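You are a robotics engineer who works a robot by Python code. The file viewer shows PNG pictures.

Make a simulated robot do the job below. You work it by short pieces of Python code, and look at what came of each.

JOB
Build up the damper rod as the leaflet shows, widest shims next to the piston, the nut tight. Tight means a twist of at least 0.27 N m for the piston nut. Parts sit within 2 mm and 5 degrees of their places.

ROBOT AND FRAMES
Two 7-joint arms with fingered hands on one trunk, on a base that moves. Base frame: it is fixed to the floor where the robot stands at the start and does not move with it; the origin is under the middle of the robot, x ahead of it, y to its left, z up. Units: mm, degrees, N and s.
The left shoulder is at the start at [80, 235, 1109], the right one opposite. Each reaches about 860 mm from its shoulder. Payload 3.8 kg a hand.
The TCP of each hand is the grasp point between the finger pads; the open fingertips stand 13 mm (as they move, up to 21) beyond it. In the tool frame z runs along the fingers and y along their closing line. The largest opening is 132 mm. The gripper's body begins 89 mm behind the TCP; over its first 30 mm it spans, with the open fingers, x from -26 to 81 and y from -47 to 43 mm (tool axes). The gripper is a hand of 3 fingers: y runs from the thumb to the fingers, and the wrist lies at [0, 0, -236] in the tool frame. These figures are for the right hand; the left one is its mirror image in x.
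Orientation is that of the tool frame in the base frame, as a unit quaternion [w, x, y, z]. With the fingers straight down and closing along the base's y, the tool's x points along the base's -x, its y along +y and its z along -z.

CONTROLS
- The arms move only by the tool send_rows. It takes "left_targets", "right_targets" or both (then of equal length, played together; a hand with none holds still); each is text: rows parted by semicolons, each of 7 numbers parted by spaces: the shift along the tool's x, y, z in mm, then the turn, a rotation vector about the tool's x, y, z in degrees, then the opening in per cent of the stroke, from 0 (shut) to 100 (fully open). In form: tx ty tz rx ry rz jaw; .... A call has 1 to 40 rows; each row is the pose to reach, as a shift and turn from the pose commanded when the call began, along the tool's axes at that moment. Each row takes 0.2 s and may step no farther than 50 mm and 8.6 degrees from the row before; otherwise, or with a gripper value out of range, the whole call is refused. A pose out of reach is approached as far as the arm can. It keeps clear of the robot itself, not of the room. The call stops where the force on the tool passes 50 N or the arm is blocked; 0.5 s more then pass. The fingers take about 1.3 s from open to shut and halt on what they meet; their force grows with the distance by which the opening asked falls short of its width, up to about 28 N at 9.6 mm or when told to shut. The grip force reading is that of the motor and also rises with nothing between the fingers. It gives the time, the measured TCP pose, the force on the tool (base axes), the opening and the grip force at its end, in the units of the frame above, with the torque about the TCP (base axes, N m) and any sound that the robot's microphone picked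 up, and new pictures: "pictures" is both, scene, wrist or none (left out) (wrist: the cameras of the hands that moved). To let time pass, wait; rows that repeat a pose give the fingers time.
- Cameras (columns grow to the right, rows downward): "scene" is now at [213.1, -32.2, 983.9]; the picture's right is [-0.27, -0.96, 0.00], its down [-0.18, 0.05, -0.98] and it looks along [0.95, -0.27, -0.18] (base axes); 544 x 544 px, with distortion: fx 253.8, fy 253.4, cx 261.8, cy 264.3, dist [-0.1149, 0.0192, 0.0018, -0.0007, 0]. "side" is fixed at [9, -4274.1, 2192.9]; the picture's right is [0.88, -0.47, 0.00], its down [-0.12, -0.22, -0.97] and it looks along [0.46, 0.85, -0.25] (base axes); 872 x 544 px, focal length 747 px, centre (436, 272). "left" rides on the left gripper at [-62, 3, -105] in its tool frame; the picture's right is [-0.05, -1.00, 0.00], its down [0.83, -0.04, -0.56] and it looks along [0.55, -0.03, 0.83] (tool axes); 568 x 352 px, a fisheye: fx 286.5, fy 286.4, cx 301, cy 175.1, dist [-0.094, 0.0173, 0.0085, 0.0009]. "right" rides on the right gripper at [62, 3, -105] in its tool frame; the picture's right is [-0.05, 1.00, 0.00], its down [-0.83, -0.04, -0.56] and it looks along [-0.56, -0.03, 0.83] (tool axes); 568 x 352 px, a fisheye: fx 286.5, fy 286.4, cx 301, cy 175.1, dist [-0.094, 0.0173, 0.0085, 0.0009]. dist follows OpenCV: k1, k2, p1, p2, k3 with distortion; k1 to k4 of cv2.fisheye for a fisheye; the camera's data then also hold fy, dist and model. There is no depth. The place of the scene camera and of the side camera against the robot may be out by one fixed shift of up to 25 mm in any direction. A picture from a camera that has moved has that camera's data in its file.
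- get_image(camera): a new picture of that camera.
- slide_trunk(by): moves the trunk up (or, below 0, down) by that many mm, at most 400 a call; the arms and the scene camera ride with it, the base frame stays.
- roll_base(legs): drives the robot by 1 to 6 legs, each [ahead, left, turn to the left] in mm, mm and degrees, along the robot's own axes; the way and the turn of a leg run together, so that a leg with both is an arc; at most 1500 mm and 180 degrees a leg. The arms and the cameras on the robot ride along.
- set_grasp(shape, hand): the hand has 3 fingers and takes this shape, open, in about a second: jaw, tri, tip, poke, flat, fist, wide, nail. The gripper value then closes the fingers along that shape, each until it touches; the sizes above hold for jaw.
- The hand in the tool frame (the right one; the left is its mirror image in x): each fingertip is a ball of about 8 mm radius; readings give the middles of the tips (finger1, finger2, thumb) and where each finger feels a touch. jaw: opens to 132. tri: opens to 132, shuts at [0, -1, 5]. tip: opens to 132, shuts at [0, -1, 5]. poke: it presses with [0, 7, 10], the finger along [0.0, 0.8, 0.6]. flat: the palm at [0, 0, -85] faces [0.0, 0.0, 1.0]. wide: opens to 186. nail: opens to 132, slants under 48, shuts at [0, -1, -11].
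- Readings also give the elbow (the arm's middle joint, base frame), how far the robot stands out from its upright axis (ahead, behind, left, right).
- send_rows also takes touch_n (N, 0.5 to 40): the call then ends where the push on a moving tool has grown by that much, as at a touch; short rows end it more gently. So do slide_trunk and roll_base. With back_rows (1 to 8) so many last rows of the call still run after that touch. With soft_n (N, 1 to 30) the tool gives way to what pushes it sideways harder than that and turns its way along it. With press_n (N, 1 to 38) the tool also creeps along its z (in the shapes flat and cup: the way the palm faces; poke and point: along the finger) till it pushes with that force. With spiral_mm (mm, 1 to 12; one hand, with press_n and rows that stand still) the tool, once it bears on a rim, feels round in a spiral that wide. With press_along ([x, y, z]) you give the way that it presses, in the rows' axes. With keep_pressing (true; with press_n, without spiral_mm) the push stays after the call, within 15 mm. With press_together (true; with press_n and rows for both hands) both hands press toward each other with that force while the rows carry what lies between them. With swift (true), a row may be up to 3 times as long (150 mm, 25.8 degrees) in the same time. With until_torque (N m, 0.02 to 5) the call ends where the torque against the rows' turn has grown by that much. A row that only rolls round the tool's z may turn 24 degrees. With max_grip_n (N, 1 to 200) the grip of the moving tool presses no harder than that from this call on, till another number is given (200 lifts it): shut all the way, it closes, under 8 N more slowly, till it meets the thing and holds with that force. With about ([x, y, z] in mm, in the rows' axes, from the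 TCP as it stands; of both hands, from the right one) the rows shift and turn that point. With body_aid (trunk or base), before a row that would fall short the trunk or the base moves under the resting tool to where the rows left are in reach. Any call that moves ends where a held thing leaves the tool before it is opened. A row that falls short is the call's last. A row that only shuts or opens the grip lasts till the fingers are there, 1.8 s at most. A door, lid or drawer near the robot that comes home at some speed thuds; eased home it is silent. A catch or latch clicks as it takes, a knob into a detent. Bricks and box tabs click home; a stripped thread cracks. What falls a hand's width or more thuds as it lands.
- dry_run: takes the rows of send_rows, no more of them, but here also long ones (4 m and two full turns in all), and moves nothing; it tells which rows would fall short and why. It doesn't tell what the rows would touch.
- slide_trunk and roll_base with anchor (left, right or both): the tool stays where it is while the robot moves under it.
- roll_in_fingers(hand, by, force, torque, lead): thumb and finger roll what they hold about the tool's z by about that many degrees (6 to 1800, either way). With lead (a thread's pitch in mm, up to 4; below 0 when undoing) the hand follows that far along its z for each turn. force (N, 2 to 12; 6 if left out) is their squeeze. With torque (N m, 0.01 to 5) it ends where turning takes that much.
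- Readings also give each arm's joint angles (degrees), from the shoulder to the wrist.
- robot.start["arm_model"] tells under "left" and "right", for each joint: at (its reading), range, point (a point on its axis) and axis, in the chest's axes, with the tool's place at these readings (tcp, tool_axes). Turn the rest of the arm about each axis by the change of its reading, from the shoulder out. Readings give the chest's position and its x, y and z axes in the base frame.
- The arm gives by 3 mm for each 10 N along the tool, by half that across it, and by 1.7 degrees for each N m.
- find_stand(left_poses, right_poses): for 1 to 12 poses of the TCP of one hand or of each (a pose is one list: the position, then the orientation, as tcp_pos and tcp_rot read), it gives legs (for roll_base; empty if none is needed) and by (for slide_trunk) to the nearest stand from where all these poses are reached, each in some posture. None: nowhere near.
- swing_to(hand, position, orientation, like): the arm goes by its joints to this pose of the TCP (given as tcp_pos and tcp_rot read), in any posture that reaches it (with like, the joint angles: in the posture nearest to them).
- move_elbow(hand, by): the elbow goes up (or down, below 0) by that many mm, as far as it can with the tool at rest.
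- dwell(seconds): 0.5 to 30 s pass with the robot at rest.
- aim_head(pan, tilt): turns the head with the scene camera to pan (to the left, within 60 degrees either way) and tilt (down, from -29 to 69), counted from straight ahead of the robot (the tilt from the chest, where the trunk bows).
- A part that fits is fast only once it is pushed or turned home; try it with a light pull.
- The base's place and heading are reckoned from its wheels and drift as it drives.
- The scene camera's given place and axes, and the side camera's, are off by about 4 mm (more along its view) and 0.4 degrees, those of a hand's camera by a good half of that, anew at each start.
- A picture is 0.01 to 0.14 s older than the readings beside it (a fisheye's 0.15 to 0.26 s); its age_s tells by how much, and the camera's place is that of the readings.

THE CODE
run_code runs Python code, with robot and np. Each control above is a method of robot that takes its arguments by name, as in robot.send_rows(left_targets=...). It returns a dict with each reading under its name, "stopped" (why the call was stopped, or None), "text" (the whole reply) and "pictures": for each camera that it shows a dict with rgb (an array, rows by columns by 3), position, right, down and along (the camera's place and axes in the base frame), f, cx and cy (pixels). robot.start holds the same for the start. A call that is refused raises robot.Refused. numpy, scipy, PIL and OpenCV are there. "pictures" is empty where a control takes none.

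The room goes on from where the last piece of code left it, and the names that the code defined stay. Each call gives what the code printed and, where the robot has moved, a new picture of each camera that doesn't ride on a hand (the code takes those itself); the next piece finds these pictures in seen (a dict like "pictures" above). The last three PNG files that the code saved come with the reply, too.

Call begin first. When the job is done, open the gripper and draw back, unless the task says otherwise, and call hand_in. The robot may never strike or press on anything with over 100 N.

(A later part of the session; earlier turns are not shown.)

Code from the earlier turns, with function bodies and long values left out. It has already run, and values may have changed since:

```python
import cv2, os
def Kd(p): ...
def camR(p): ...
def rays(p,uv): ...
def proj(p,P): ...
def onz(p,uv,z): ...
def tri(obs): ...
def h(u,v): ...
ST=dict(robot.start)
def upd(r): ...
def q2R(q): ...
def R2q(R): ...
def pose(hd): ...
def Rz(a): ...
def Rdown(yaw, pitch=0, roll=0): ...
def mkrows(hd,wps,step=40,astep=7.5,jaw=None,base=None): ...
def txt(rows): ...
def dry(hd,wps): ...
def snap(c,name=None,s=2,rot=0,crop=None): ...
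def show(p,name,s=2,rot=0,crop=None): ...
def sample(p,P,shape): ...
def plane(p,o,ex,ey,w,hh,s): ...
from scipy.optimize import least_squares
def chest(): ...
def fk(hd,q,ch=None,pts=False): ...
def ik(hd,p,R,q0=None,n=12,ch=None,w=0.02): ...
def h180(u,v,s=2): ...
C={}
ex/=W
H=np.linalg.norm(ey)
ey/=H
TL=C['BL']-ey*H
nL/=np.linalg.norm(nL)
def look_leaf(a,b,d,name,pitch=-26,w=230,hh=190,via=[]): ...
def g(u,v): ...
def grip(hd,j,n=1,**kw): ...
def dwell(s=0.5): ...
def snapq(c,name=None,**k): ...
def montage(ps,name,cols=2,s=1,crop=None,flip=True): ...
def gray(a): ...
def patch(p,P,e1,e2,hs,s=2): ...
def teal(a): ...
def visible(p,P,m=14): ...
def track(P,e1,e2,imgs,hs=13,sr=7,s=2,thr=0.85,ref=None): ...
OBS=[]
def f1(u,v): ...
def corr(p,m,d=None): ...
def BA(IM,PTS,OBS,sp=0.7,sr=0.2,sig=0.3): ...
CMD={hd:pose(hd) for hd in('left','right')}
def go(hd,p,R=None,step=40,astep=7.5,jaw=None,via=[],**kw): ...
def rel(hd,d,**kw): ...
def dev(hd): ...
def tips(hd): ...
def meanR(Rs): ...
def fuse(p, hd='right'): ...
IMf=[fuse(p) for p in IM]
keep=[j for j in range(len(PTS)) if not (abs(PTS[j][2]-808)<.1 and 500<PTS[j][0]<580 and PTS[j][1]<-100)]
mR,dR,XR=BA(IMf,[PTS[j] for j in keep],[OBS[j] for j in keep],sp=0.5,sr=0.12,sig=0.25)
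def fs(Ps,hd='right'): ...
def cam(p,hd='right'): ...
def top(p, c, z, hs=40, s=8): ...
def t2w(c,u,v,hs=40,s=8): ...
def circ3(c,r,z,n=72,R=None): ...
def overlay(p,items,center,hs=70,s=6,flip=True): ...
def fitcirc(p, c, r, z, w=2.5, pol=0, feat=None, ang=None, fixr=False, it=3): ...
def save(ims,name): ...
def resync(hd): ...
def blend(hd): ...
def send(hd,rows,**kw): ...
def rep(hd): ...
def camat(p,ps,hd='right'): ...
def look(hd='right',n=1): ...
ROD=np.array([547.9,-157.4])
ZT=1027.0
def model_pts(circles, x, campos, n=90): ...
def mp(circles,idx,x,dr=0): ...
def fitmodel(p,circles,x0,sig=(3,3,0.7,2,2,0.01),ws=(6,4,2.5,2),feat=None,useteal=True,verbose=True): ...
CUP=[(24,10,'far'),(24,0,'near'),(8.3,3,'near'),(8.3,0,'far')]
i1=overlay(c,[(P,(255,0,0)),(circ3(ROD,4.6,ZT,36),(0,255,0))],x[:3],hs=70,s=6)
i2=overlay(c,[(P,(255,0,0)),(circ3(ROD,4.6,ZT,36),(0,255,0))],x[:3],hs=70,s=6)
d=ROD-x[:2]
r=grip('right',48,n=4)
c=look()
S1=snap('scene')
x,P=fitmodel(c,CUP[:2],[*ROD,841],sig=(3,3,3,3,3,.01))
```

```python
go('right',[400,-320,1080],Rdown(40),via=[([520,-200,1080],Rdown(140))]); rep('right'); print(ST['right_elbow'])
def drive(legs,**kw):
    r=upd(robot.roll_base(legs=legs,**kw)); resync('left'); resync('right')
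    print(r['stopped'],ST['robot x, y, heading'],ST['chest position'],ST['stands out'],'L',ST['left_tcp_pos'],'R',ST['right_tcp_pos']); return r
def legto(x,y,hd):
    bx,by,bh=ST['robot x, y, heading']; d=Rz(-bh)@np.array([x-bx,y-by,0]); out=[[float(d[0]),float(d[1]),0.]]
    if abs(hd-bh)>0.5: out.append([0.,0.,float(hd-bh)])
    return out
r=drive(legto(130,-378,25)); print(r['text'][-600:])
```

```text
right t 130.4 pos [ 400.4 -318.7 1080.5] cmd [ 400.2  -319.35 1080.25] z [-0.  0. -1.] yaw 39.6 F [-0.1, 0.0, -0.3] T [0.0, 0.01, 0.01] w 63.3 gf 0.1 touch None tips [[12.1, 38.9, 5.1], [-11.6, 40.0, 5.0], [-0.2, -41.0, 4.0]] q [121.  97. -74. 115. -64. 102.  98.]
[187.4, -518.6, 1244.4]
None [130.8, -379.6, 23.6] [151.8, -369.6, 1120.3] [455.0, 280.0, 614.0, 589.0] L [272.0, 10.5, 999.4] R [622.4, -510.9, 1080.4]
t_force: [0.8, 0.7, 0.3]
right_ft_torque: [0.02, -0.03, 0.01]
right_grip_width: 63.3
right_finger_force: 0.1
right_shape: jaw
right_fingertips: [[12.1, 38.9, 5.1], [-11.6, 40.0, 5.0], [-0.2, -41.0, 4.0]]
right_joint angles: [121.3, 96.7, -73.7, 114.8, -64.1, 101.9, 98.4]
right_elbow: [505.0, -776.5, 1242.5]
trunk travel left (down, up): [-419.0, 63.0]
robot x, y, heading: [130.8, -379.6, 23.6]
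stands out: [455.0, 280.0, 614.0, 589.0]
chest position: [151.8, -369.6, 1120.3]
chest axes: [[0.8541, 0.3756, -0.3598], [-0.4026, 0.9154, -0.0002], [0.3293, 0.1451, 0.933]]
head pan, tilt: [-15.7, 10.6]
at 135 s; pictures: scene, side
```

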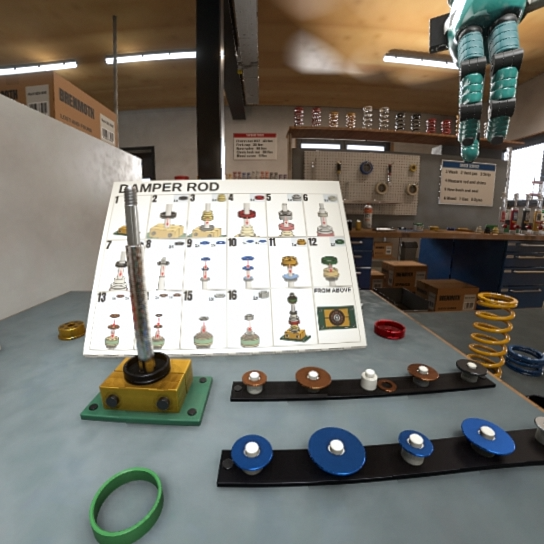

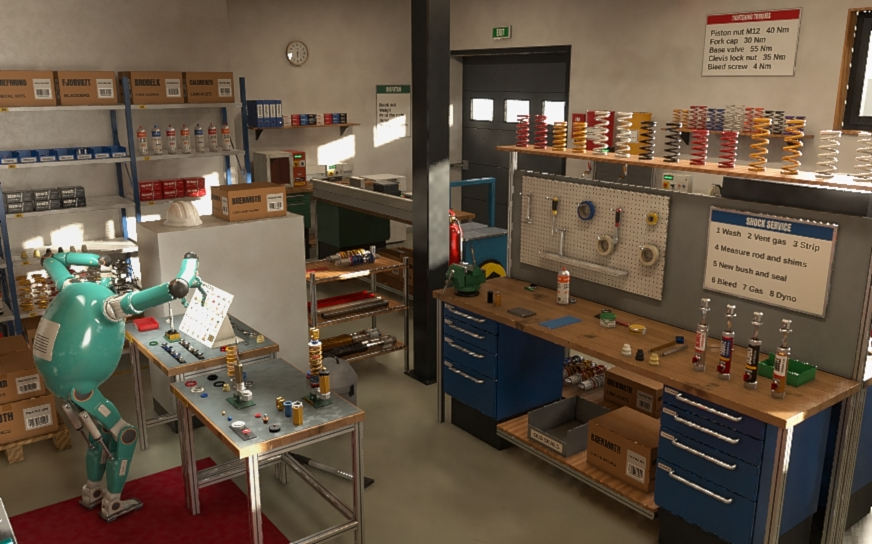

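```python
REF=[corr(IMf[i],mR,dR[i]) for i in range(len(IMf))]
MAP=[]
for k,j in enumerate(keep):
    X=XR[k]
    if j<50 and abs((X-TL)@nL)<12:
        cand=sorted([(np.linalg.norm(REF[i]['position']-X),i) for i in OBS[j]])
        i=cand[min(2,len(cand)-1)][1]
        # keep the template tied to the observed pixel
        v=rays(REF[i],OBS[j][i])[0]; Xo=REF[i]['position']+v*((X-REF[i]['position'])@nL)/(v@nL)
        MAP.append((X,cv2.GaussianBlur(gray(patch(REF[i],Xo,ex,ey,13,2)),(0,0),1.5)))
print(len(MAP))
TW=np.zeros(3)  # dx,dy,dtheta about the rod : odometry = T(world)
PIV=np.array([548,-157,0.])
def W(P,T=None):
    T=TW if T is None else T; P=np.array(P,float)
    two=P.shape[-1]==2
    if two: P=np.r_[P,0]
    Q=(P-PIV)@Rz(T[2]).T+PIV+[T[0],T[1],0]
    return Q[:2] if two else Q
def Winv(P):
    P=np.array(P,float); return (P-PIV-[TW[0],TW[1],0])@Rz(TW[2])+PIV
def leafobs(p,sr=18,thr=0.85):
    out=[]; e1=Rz(TW[2])@ex; e2=Rz(TW[2])@ey
    for X,T in MAP:
        P=W(X)
        if not visible(p,P) or teal(patch(p,P,e1,e2,14,1)).mean()>0.02: continue
        I=cv2.GaussianBlur(gray(patch(p,P,e1,e2,13+sr,2)),(0,0),1.5)
        c=cv2.matchTemplate(I,T,cv2.TM_CCOEFF_NORMED); _,mx,_,(x,y)=cv2.minMaxLoc(c)
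        if mx<thr or x in(0,c.shape[1]-1) or y in (0,c.shape[0]-1): continue
        fx=x+0.5*(c[y,x-1]-c[y,x+1])/(c[y,x-1]-2*c[y,x]+c[y,x+1]); fy=y+0.5*(c[y-1,x]-c[y+1,x])/(c[y-1,x]-2*c[y,x]+c[y+1,x])
        out.append((X,proj(p,P+(fx/2-sr)*e1+(fy/2-sr)*e2)[0]))
    return out
def localize(p,store=True):
    global TW
    old=TW.copy()
    for sr in (22,6):
        o=leafobs(p,sr,0.8 if sr>10 else 0.85)
        if len(o)<5: print('too few',len(o)); TW=old; return
        X=np.array([a for a,b in o]); U=np.array([b for a,b in o])
        s=least_squares(lambda y:np.r_[(proj(p,W(X,y[:3])+[0,0,y[3]])-U).ravel(),y[3]/3],np.r_[TW,0],loss='cauchy',f_scale=0.5); TW=s.x[:3].copy()
    print('localize n',len(o),s.x,'med px %.2f'%np.median(abs(s.fun)))
    if not store: TW=old
    return s.x
c=look(); localize(c); show(c,'a',2,180)
```

```text
50
localize n 44 [  7.83 -14.2   -1.04  -0.62] med px 0.09
at 136 s; pictures: scene, side, a.png
```

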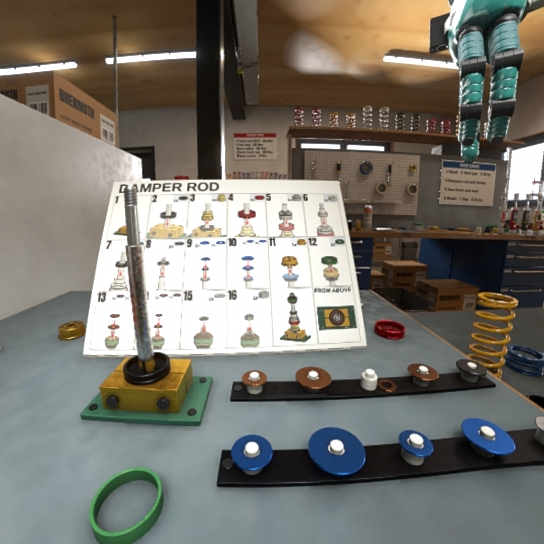

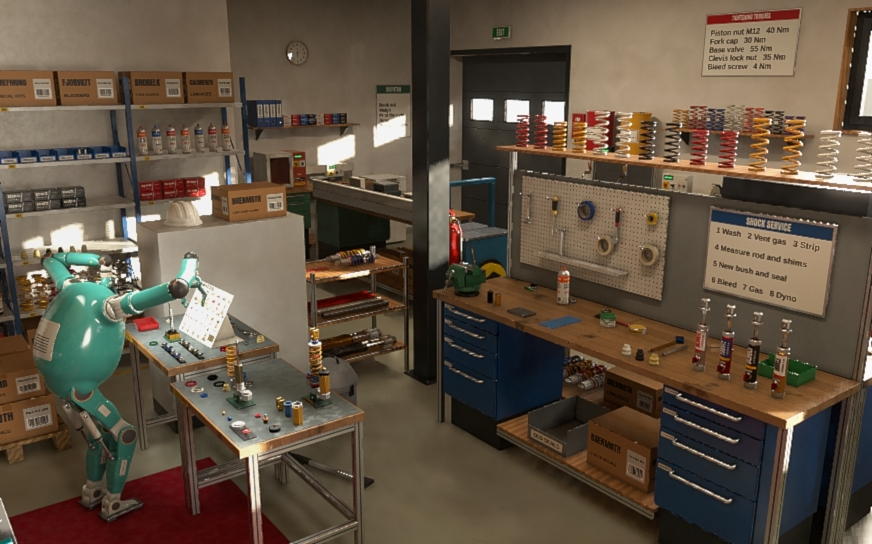

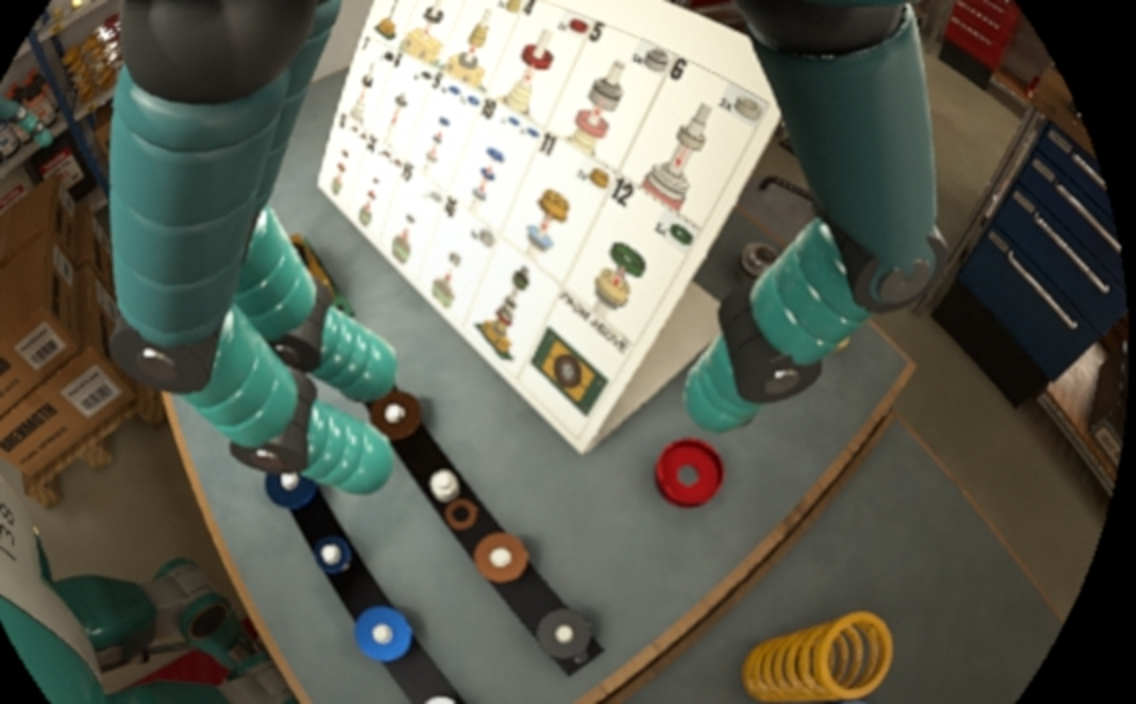

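```python
t=W([250,-385]); r=drive(legto(t[0],t[1],ST['robot x, y, heading'][2]),touch_n=10)
c=look(); localize(c); print(Winv([*ST['robot x, y, heading'][:2],0]))
TLw=C['BL']-ey*H
Ftl=TLw; Ftr=TLw+ex*426.5; Fbl=C['BL']; Fbr=C['BR']; Rbr=np.array([880,-377,802.]); Rbl=Rbr-ex*426.5
def quad(a,b,c,d,n=22):
    s=np.linspace(0,1,n); return np.array([(a*(1-i)+b*i)*(1-j)+(d*(1-i)+c*i)*j for i in s for j in s])
OBST={'leaf':np.vstack([quad(Ftl,Ftr,Fbr,Fbl),quad(Ftl,Ftr,Rbr,Rbl)]),'rod':np.array([[548,-157,z] for z in range(840,1030,10)],float),
      'cab':np.vstack([quad(np.array([622,355,800.]),np.array([1100,450,800.]),np.array([1100,450,1322.]),np.array([622,355,1322.])),quad(np.array([622,355,800.]),np.array([557,800,800.]),np.array([557,800,1322.]),np.array([622,355,1322.]))]),
      'spring':np.array([[752+22*np.cos(a),-648+22*np.sin(a),z] for z in range(760,890,15) for a in range(6)],float)}
def segd(P,a,b):
    t=np.clip((P-a)@(b-a)/max((b-a)@(b-a),1e-9),0,1); return np.linalg.norm(P-a-t[:,None]*(b-a),axis=1).min()
def clear(hd,p=None,R=None,el=None,kn=58):
    if p is None: p,R=pose(hd)
    if el is None: el=np.array(ST[hd+'_elbow'])
    sx=1 if hd=='right' else -1
    T=lambda v:p+R@(np.array(v,float)*[sx,1,1])
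    segs={'fore':(el,T([0,0,-236]),42),'neck':(T([0,0,-236]),T([0,0,-150]),38),'body':(T([0,-20,-115]),T([0,20,-115]),32),'cam':(T([30,0,-120]),T([70,3,-112]),18),'box':(T([-35,0,-110]),T([-35,0,-140]),14),
          'f1':(T([0,35,-85]),T([0,kn,-45]),22),'f2':(T([0,kn,-45]),T([0,kn-20,0]),22),'t1':(T([0,-35,-85]),T([0,-kn,-45]),11),'t2':(T([0,-kn,-45]),T([0,-kn+20,0]),11)}
    out={}
    for n,P in OBST.items():
        P=W(P); d={k:segd(P,a,b)-r for k,(a,b,r) in segs.items()}; k=min(d,key=d.get)
        if d[k]<120: out[n]=(k,round(d[k]))
    return out
print(clear('right'),clear('left'))
b=W([953,-437]); print(b)
for yaw in (0,20,40):
    print(dry('right',[([b[0]-30,b[1]-60,1000],Rdown(yaw)),([b[0],b[1],900],Rdown(yaw)),([b[0],b[1],830],Rdown(yaw))]))
```

```text
None [252.9, -394.5, 23.7] [276.9, -383.2, 1122.1] [456.0, 280.0, 613.0, 590.0] L [396.2, -4.4, 999.0] R [746.0, -524.6, 1079.6]
localize n 20 [ 10.31 -13.08  -1.24  -0.17] med px 0.07
[ 247.31 -387.98    0.  ]
{} {}
[ 957.16 -458.78]
every row is in reach
right fingertips at the last pose, as now bent (base frame): [[945.0, -420.0, 825.0], [969.0, -419.0, 825.0], [957.0, -500.0, 826.0]]
every row is in reach
right fingertips at the last pose, as now bent (base frame): [[932.0, -426.0, 825.0], [954.0, -417.0, 825.0], [971.0, -497.0, 826.0]]
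every row is in reach
right fingertips at the last pose, as now bent (base frame): [[922.0, -437.0, 825.0], [940.0, -420.0, 825.0], [983.0, -490.0, 826.0]]
at 139 s; pictures: scene, side
```

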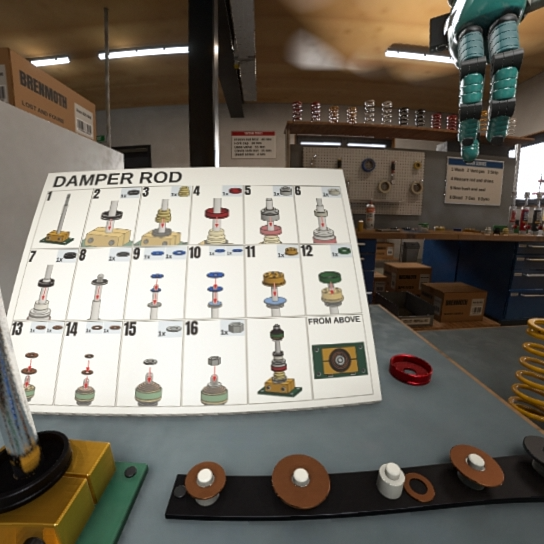

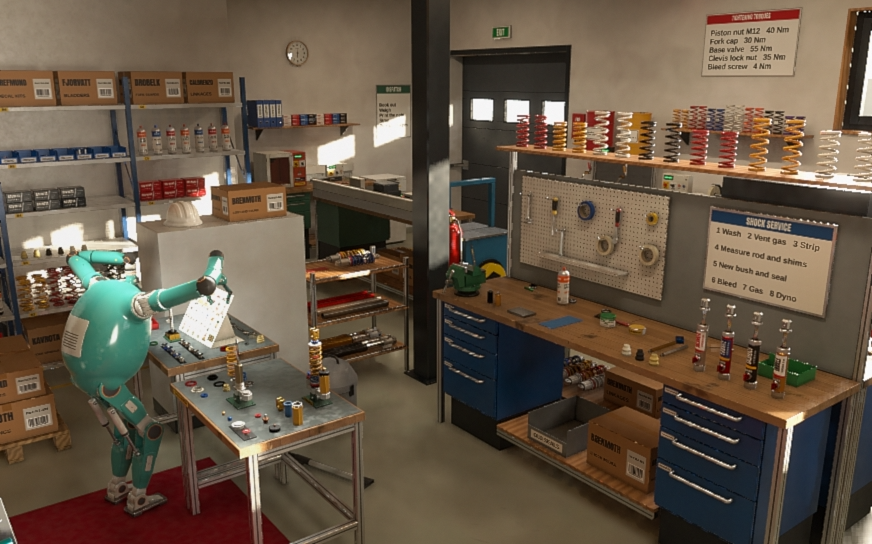

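```python
go('right',W([900,-520,960]),Rdown(100),via=[(W([860,-520,1020]),Rdown(90))]); rep('right'); print(ST['right_elbow'],clear('right'))
d1=look(); show(d1,'a',2.5,180)
go('right',W([953,-450,885]),Rdown(100),step=20); rep('right'); print(ST['right_elbow'],clear('right'))
d2=look(); show(d2,'b',2.5,180)
```

```text
right t 141.0 pos [ 901.9 -540.4  960.2] cmd [ 902.14 -540.51  960.1 ] z [ 0. -0. -1.] yaw 100.4 F [0.4, 0.1, -0.4] T [0.03, 0.0, -0.03] w 63.6 gf 0.1 touch None tips [[12.1, 38.9, 5.1], [-11.6, 40.0, 5.0], [-0.2, -41.0, 4.0]] q [105.  84. -80.  86. -78.  89.  38.]
[684.4, -745.5, 1198.2] {'leaf': ('box', 88)}
right t 143.2 pos [ 955.8 -470.   885.2] cmd [ 956.34 -470.89  885.1 ] z [ 0.    0.01 -1.  ] yaw 100.2 F [-1.0, 0.6, 0.2] T [-0.01, -0.01, -0.01] w 63.6 gf 0.1 touch None tips [[12.1, 38.9, 5.1], [-11.6, 40.0, 5.0], [-0.2, -41.0, 4.0]] q [101.  66. -81.  65. -81.  83.  35.]
[723.7, -658.8, 1151.3] {'leaf': ('f1', 59)}
at 144 s; pictures: scene, side, a.png, b.png
```

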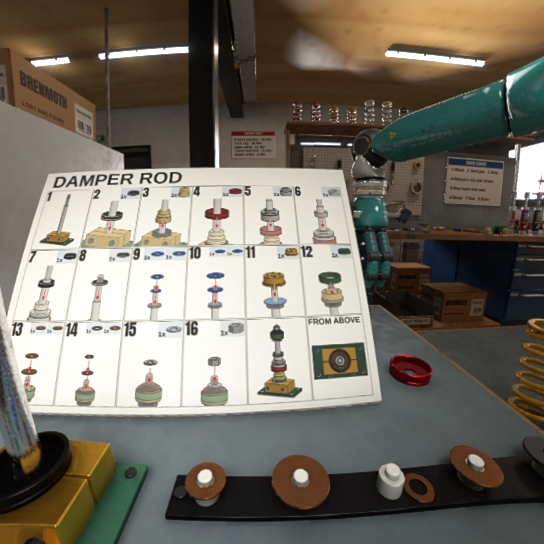

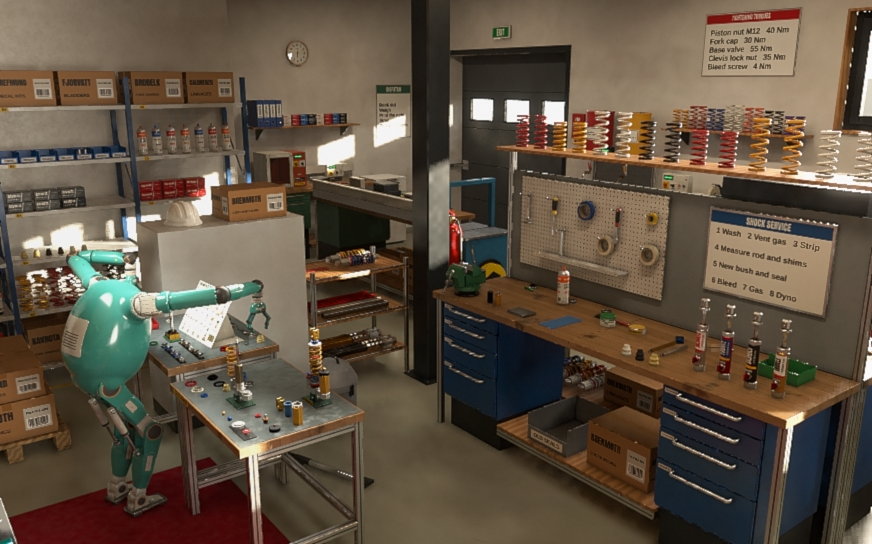

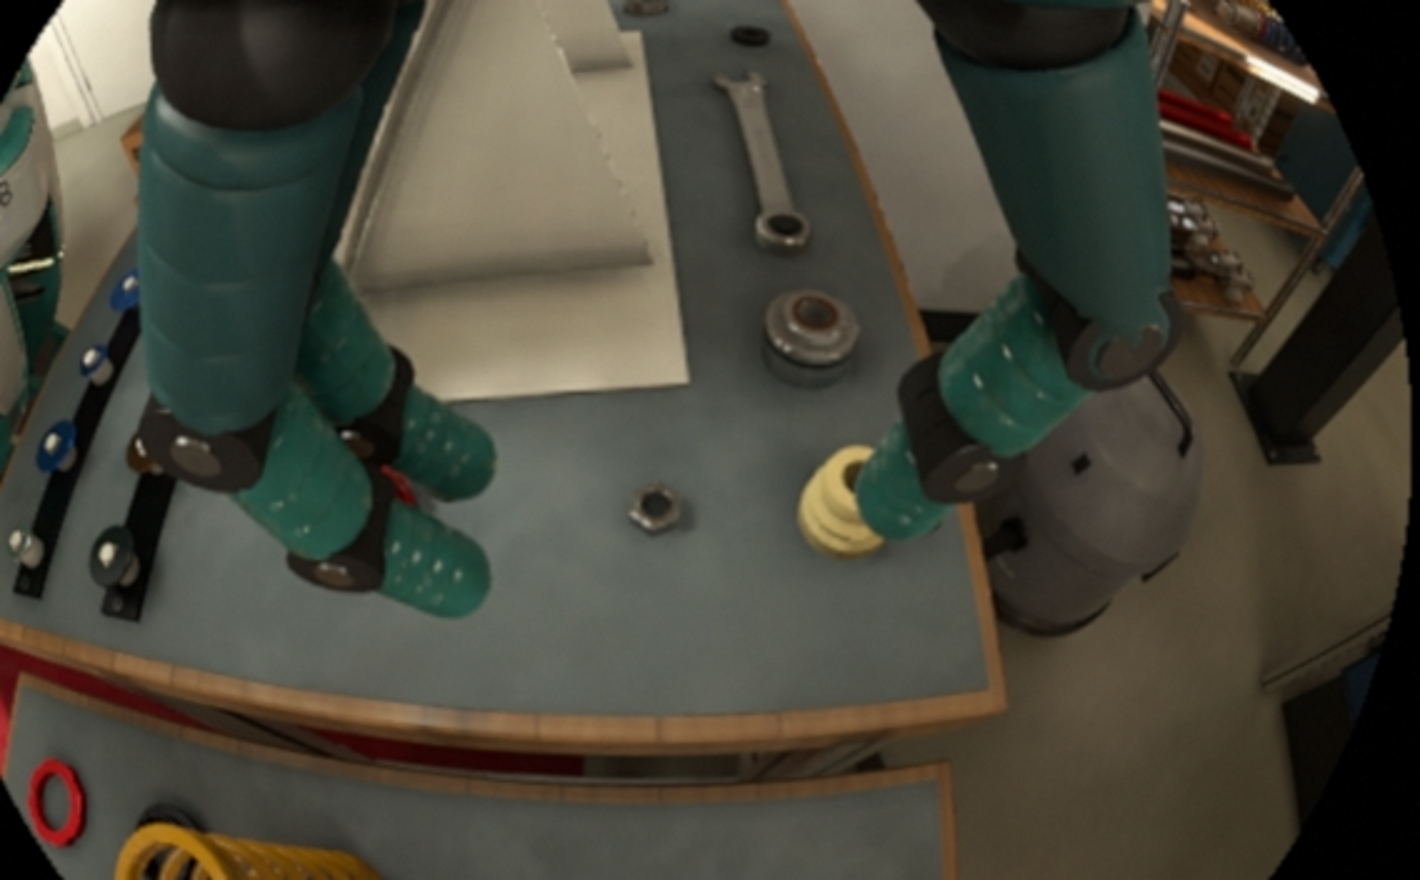

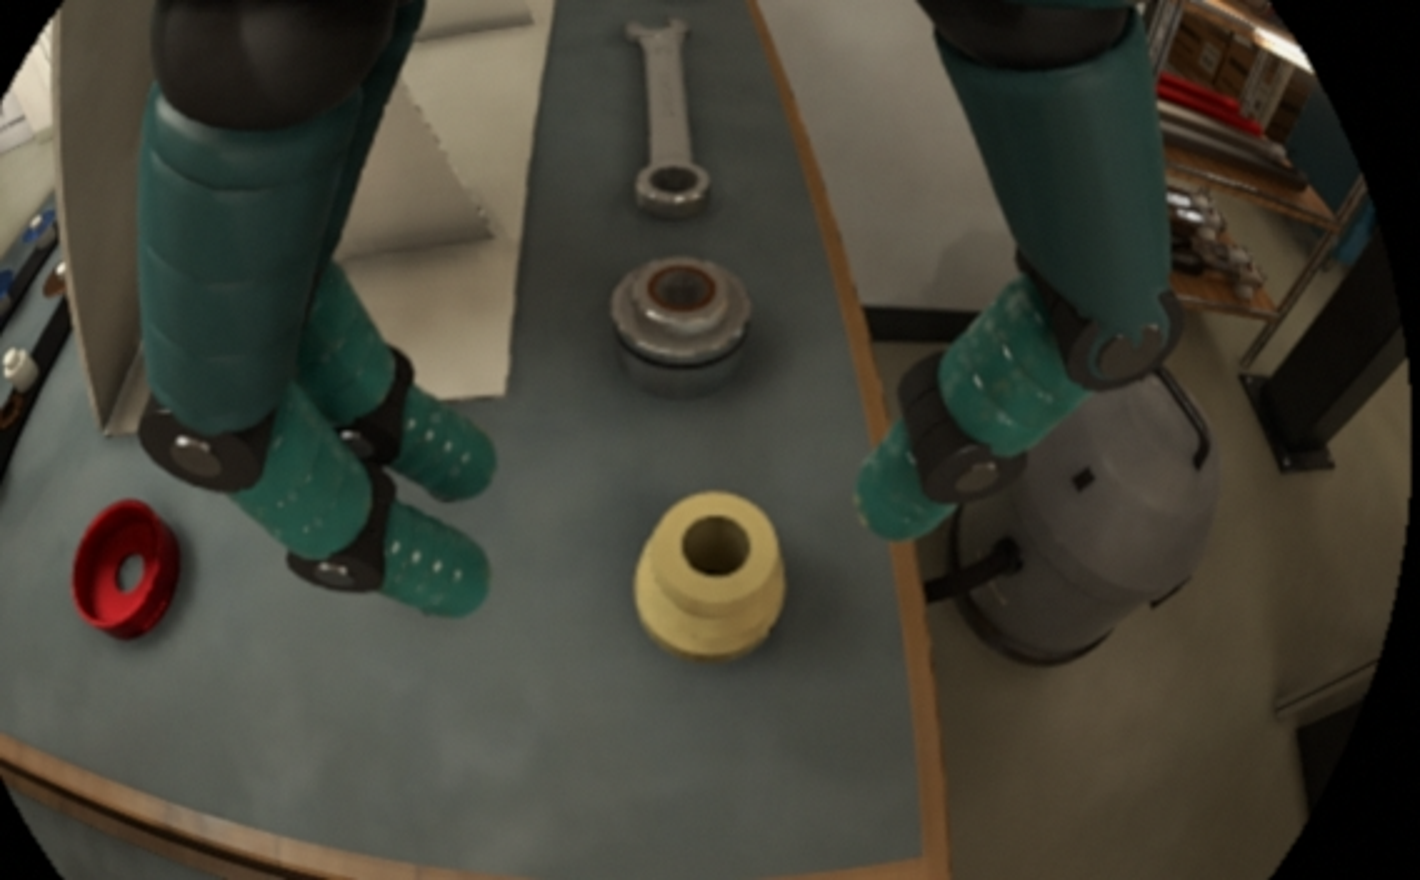

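```python
def camW(p):
    q=dict(p); q['position']=W(p['position']); q['right'],q['down'],q['along']=camR(p)@Rz(TW[2]).T; return q
B3c=camW(REF[11])
print('bump',tri([(d2,g(716,545)),(B3c,g(564,396))]))
print('seal',tri([(d2,g(681,286)),(d1,g(816,312)),(B3c,g(417,411))]))
print('nut',tri([(d1,g(655,503)),(B3c,g(546,517))]))
go('right',W([957,-490,885]),Rdown(100,-15),step=20); d3=look()
save([overlay(d3,[],W([957,-437,820]),hs=60,s=7),overlay(d3,[],W([930,-350,815]),hs=60,s=7)],'a'); print(clear('right'))
```

```text
bump (array([ 965.03, -455.71,  835.13]), [array([ 0.1, -1.5]), array([0.6, 0.2])])
seal (array([ 946.98, -369.24,  833.54]), [array([-0.1, -1.5]), array([ 0.3, -0.9]), array([1.1, 1. ])])
nut (array([ 886.15, -462.71,  810.8 ]), [array([ 0.2, -1.1]), array([0.8, 0.4])])
{'leaf': ('f2', 103)}
at 145 s; pictures: scene, side, a.png
```

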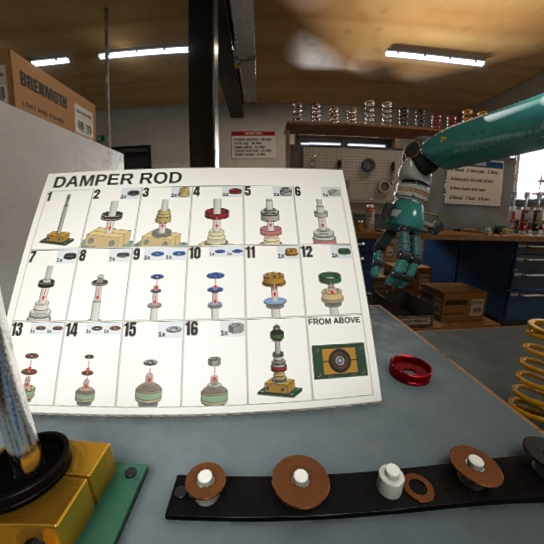

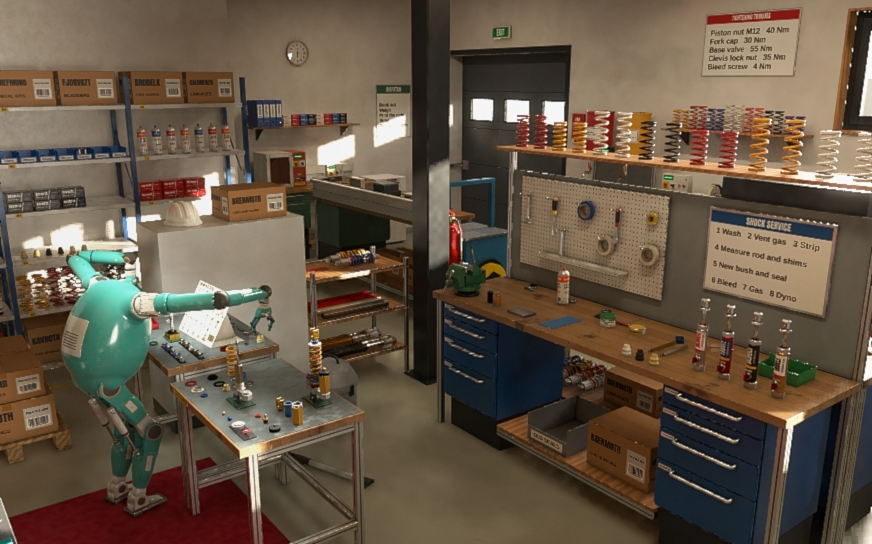

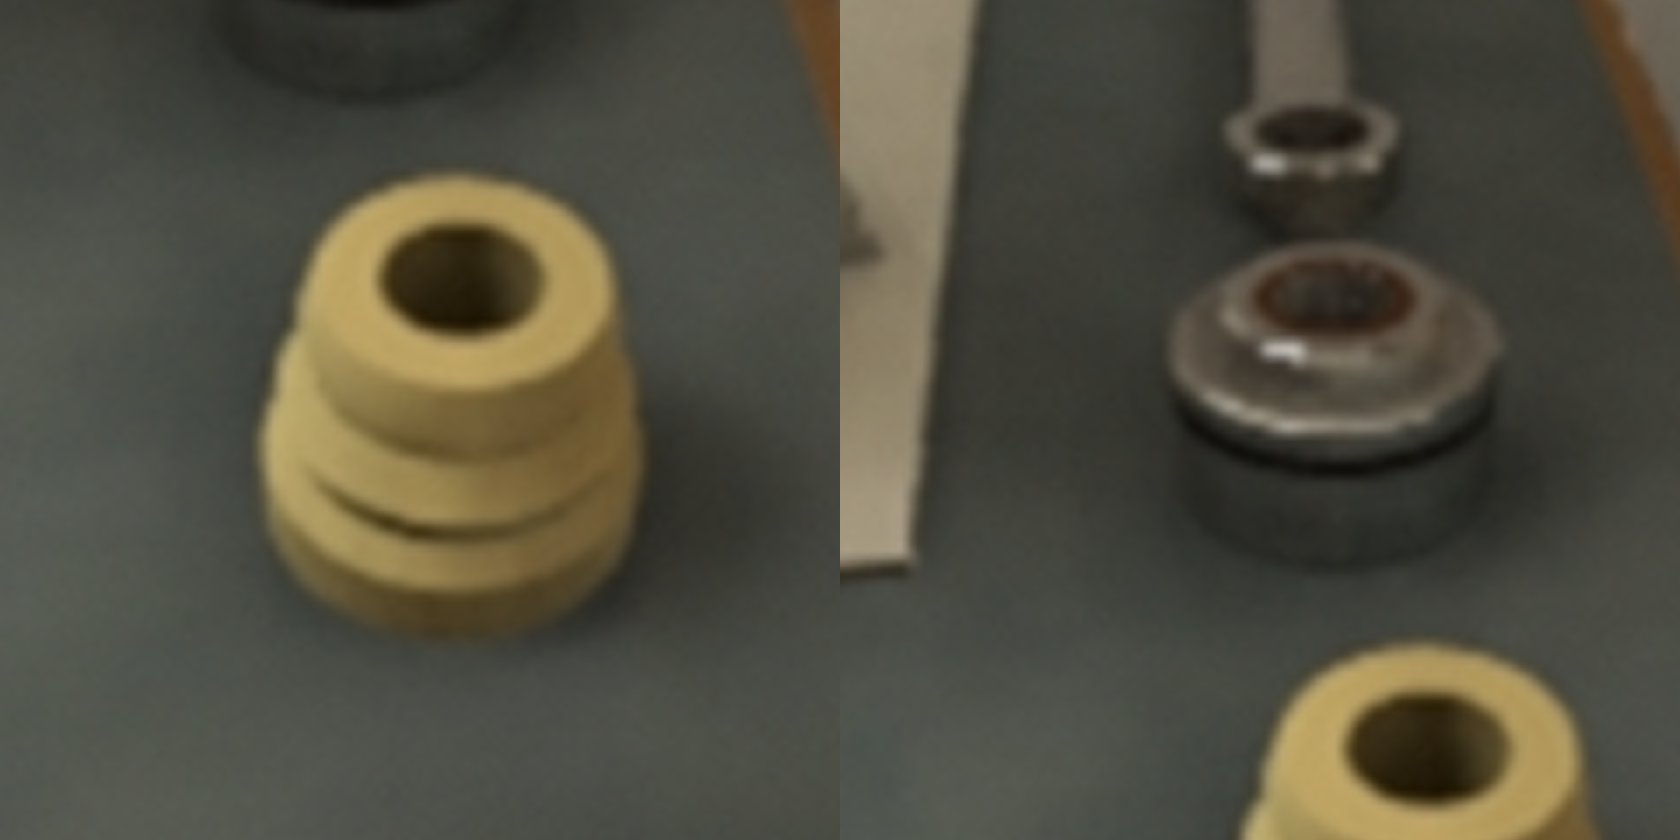

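```python
for p_ in (d2,d3):
    print(fitcirc(p_,[965,-455.7],8.2,836,pol=1),fitcirc(p_,[965,-455.7],15,836,pol=-1,ang=np.arange(20,180,4)),fitcirc(p_,[965,-455.7],20,801,pol=-1,ang=np.arange(210,350,4)))
BUMP=[(8.1,35,'all'),(15,35,'far'),(20,0,'near')]
x2,P2=fitmodel(d2,BUMP,[965,-455.7,801],sig=(3,3,2,1,1,.01)); x3,P3=fitmodel(d3,BUMP,[965,-455.7,801],sig=(3,3,2,1,1,.01))
t=(x2+x3)[:2]/2
go('right',[t[0],t[1]-0,862],Rdown(100),step=15,jaw=42,via=[([t[0],t[1]-10,885],Rdown(100))])
c=look(); x,P=fitmodel(c,BUMP,[*t,801],sig=(3,3,1,1,1,.01)); print(clear('right'))
save([overlay(d3,[(P3,(255,0,0))],x3[:3]+[0,0,18],hs=60,s=6),overlay(c,[(P,(255,0,0))],x[:3]+[0,0,18],hs=90,s=4)],'a')
```

```text
(array([ 964.92, -455.22]), np.float64(8.014342932188708), 90, 0.060362554288002634) (array([ 964.9 , -455.56]), np.float64(14.77373101191764), 40, 0.05435866014813495) (array([ 965.11, -450.89]), np.float64(21.14746286782561), 35, 0.04519966307886847)
(array([ 964.87, -454.68]), np.float64(7.890977909985139), 90, 0.07732347636035408) (array([ 964.83, -454.61]), np.float64(14.53843214647004), 40, 0.06058474692424465) (array([ 964.69, -452.22]), np.float64(20.409686754918667), 25, 0.07986499093676258)
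fit [ 964.92 -452.9   797.35    1.04    0.09    0.  ] n 174 / 174 med 0.23 inl 0.83
fit [ 964.63 -451.28  797.63   -0.19    0.12   -0.  ] n 176 / 176 med 0.12 inl 1.00
fit [ 966.24 -450.96  797.78    1.68   -0.09   -0.  ] n 175 / 175 med 0.28 inl 0.68
{'leaf': ('f1', 44)}
at 147 s; pictures: scene, side, a.png
```

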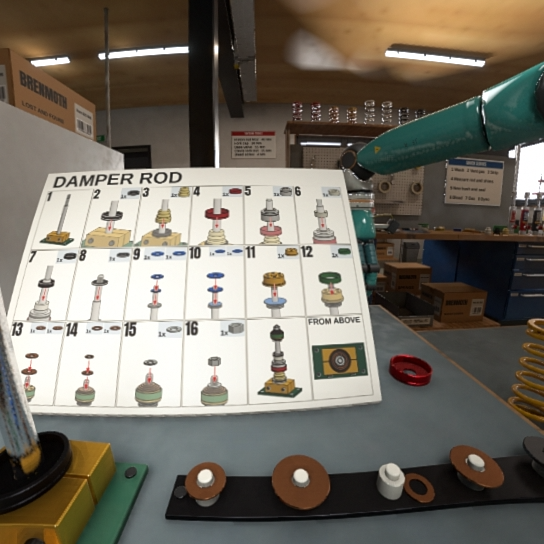

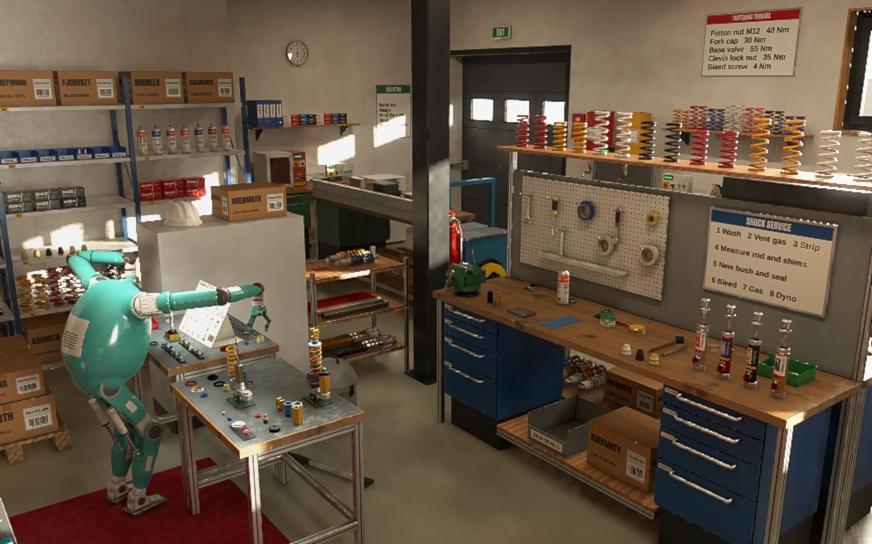

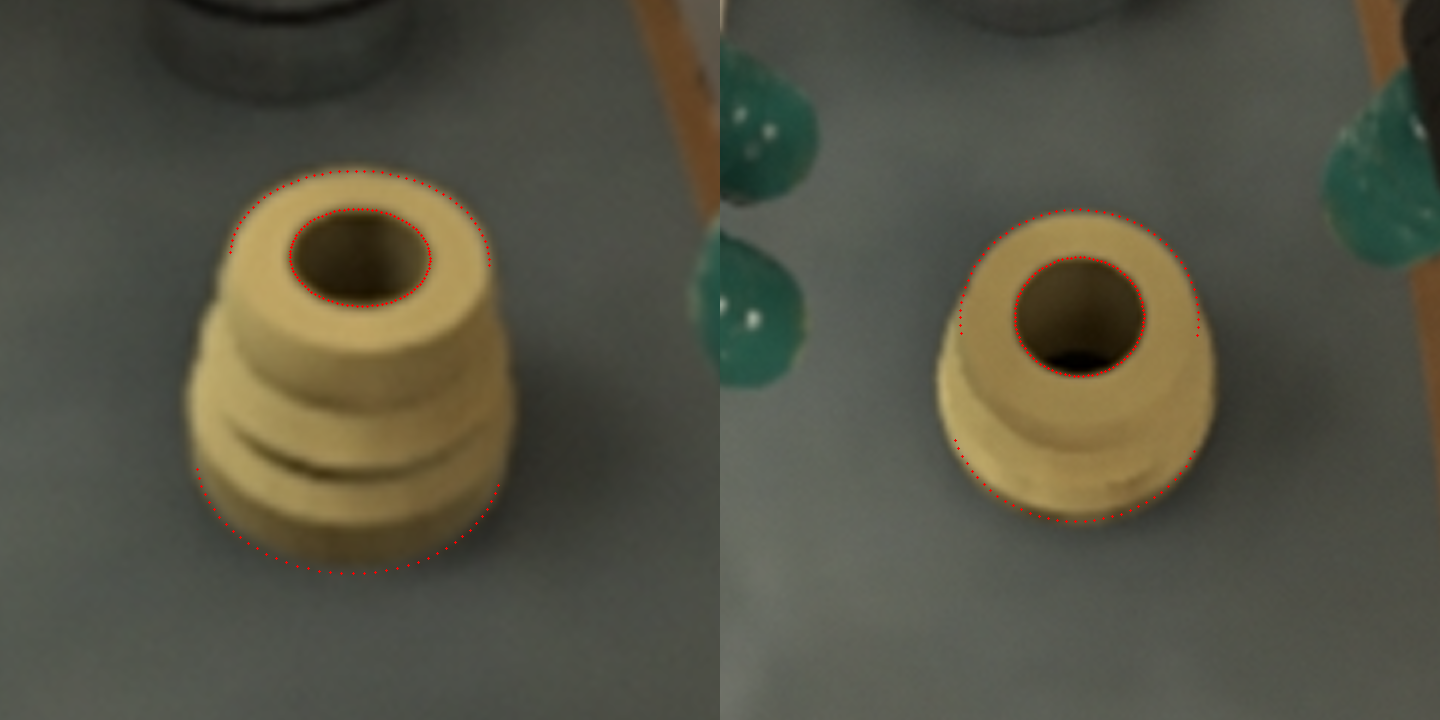

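```python
f=fitcirc(c,[966,-454],8,836.5,pol=1); print(f,fitcirc(c,f[0],14.7,836.5,pol=-1,ang=np.arange(20,180,4)))
go('right',[f[0][0],f[0][1],837],step=6,touch_n=3); rep('right')
def close(hd,n=8,wait=3):
    grip(hd,0,max_grip_n=n); grip(hd,0,n=wait); 
    for i in range(4):
        if ST[hd+'_finger_force']>0.6*n: break
        grip(hd,0,n=3)
    rep(hd)
close('right',10)
g0=look(); f0=fitcirc(g0,f[0],8,836.5,pol=1); print(f0)
rel('right',[0,0,25],step=8); rep('right')
g1=look(); f1_=fitcirc(g1,f[0],8,836.5+25,pol=1); print(f1_)
save([overlay(c,[],c['tcp'][0],hs=90,s=4) for c in (g0,g1)],'b')
```

```text
(array([ 966.3 , -453.51]), np.float64(7.953487163600673), 90, 0.034364840568214206) (array([ 966.3 , -453.62]), np.float64(14.356017603411354), 40, 0.03618441982701537)
right t 148.6 pos [ 965.5 -454.1  836.6] cmd [ 966.04 -453.71  836.87] z [-0.01 -0.01 -1.  ] yaw 99.8 F [0.2, 0.2, 0.3] T [0.02, -0.01, 0.0] w 55.7 gf 0.0 touch None tips [[13.0, 35.2, 5.1], [-11.8, 35.6, 5.1], [-0.2, -37.6, 4.2]] q [ 98.  59. -81.  57. -83.  80.  33.]
right t 151.4 pos [ 965.5 -454.1  836.8] cmd [ 966.04 -453.71  836.87] z [-0.01 -0.01 -1.  ] yaw 99.8 F [0.3, 0.1, 0.9] T [0.01, 0.01, -0.01] w 26.2 gf 8.1 touch [[9.0, 14.6, 5.4], [-8.3, 14.7, 4.8], [-0.6, -16.2, 3.8]] tips [[12.0, 19.9, 5.0], [-12.6, 20.0, 5.0], [0.3, -21.8, 4.8]] q [ 98.  59. -81.  57. -83.  80.  33.]
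(array([ 965.52, -454.36]), np.float64(8.0056477763541), 90, 0.023721129945609043)
right t 153.2 pos [ 967.  -454.2  863. ] cmd [ 966.28 -453.83  862.15] z [-0.01 -0.01 -1.  ] yaw 99.8 F [0.7, 0.0, 0.3] T [0.01, 0.01, 0.01] w 26.2 gf 8.5 touch [[9.3, 15.5, 4.7], [-8.1, 15.2, 4.6], [-0.1, -16.3, 3.4]] tips [[12.0, 19.9, 5.0], [-12.6, 20.0, 5.0], [0.3, -21.8, 4.8]] q [100.  60. -81.  58. -82.  82.  33.]
(array([ 965.74, -454.33]), np.float64(7.999198088032243), 90, 0.021656029283096956)
at 154 s; pictures: scene, side, b.png
```

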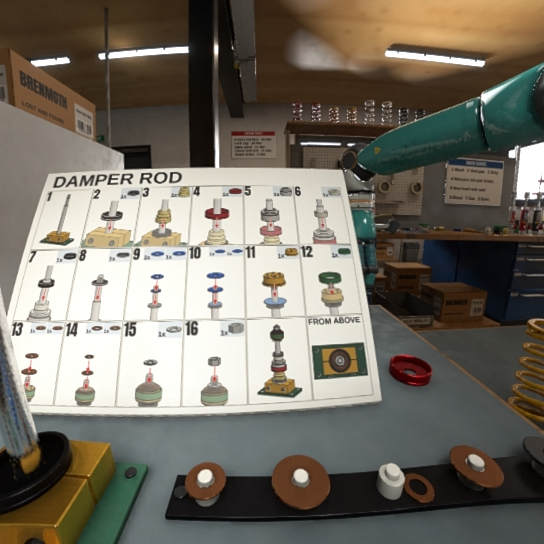

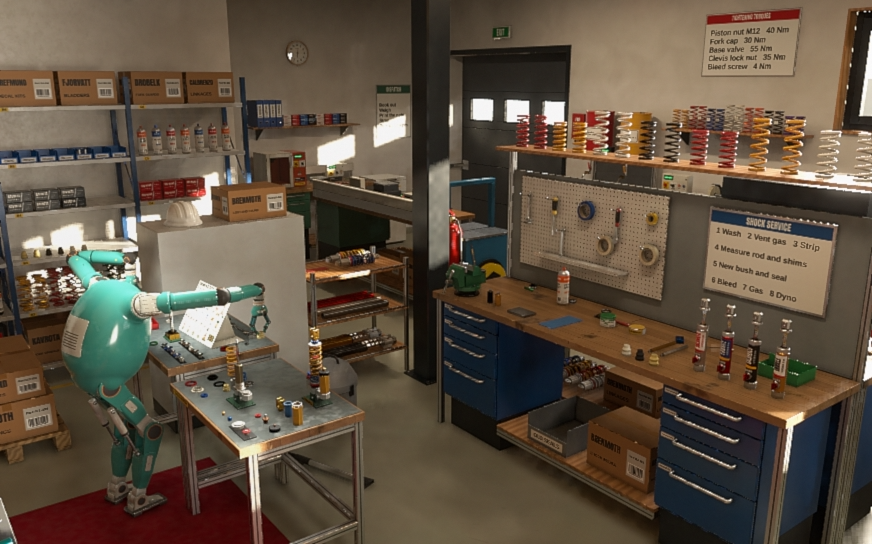

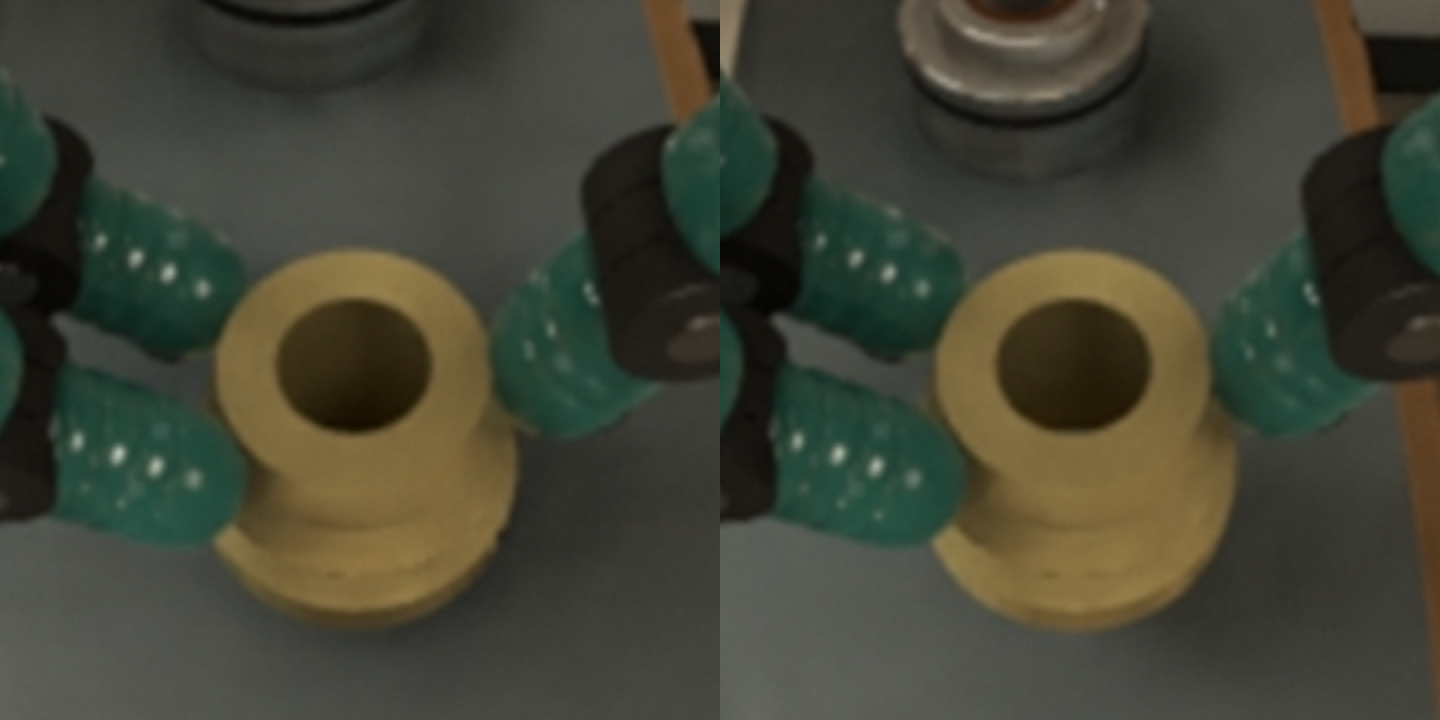

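```python
RODW=np.array([547.9,-157.4]); ROD=W(RODW)
def path(hd,wps,**kw):
    for p,R in wps:
        r=go(hd,p,R,**kw); cl=clear(hd)
        if r['stopped'] or any(v[1]<15 for v in cl.values()): print('check',cl); 
        if r['stopped']: raise Exception('stopped')
def xt(yaw): return -np.array([np.cos(np.radians(yaw)),np.sin(np.radians(yaw))])  # direction to the camera's side
YAW=160
o=ROD-30*xt(YAW)
wp=[(W([930,-500,900]),Rdown(100)),(W([850,-530,1000]),Rdown(110)),(W([700,-500,1085]),Rdown(130)),([o[0],o[1],1090],Rdown(YAW))]
print(dry('right',wp+[([*ROD,940],Rdown(YAW))]))
path('right',wp,step=25); rep('right'); print(ST['right_elbow'])
upd(robot.aim_head(pan=33,tilt=12))
def rodfit(c,r0=None,show_=None):
    r0=ROD if r0 is None else r0
    x,P=fitmodel(c,[(4.6,0,'all')],[*r0,ZT],sig=(3,3,.01,.01,.01,.2),ws=(4,3,2,1.5),useteal=False)
    return x[:2],overlay(c,[(P[::3],(255,0,0)),(circ3(x,7.3,972,24),(0,255,0))],[*r0,ZT-10],hs=40,s=8)
c=look(); rr,im=rodfit(c); print(ROD,rr); save([im],'a')
```

```text
every row is in reach
right fingertips at the last pose, as now bent (base frame): [[562.0, -195.0, 934.0], [539.0, -187.0, 934.0], [565.0, -152.0, 936.0]]
right t 162.3 pos [ 527.1 -161.  1090.1] cmd [ 528.56 -160.61 1090.05] z [-0.    0.01 -1.  ] yaw 160.1 F [1.0, 0.3, -0.9] T [0.03, 0.02, 0.0] w 26.5 gf 10.0 touch [[8.3, 14.4, 5.1], [-8.0, 13.8, 4.6], [0.2, -16.3, 3.7]] tips [[12.0, 19.9, 5.0], [-12.7, 19.2, 4.4], [0.3, -21.8, 4.8]] q [138.  29. -71.  93. -63.  95.  51.]
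[657.5, -431.6, 1286.0]
fit [ 557.86 -169.58 1027.     -0.      0.      0.6 ] n 90 / 90 med 0.25 inl 0.74
[ 558.21 -170.48] [ 557.86 -169.58]
at 164 s; pictures: scene, side, a.png
```

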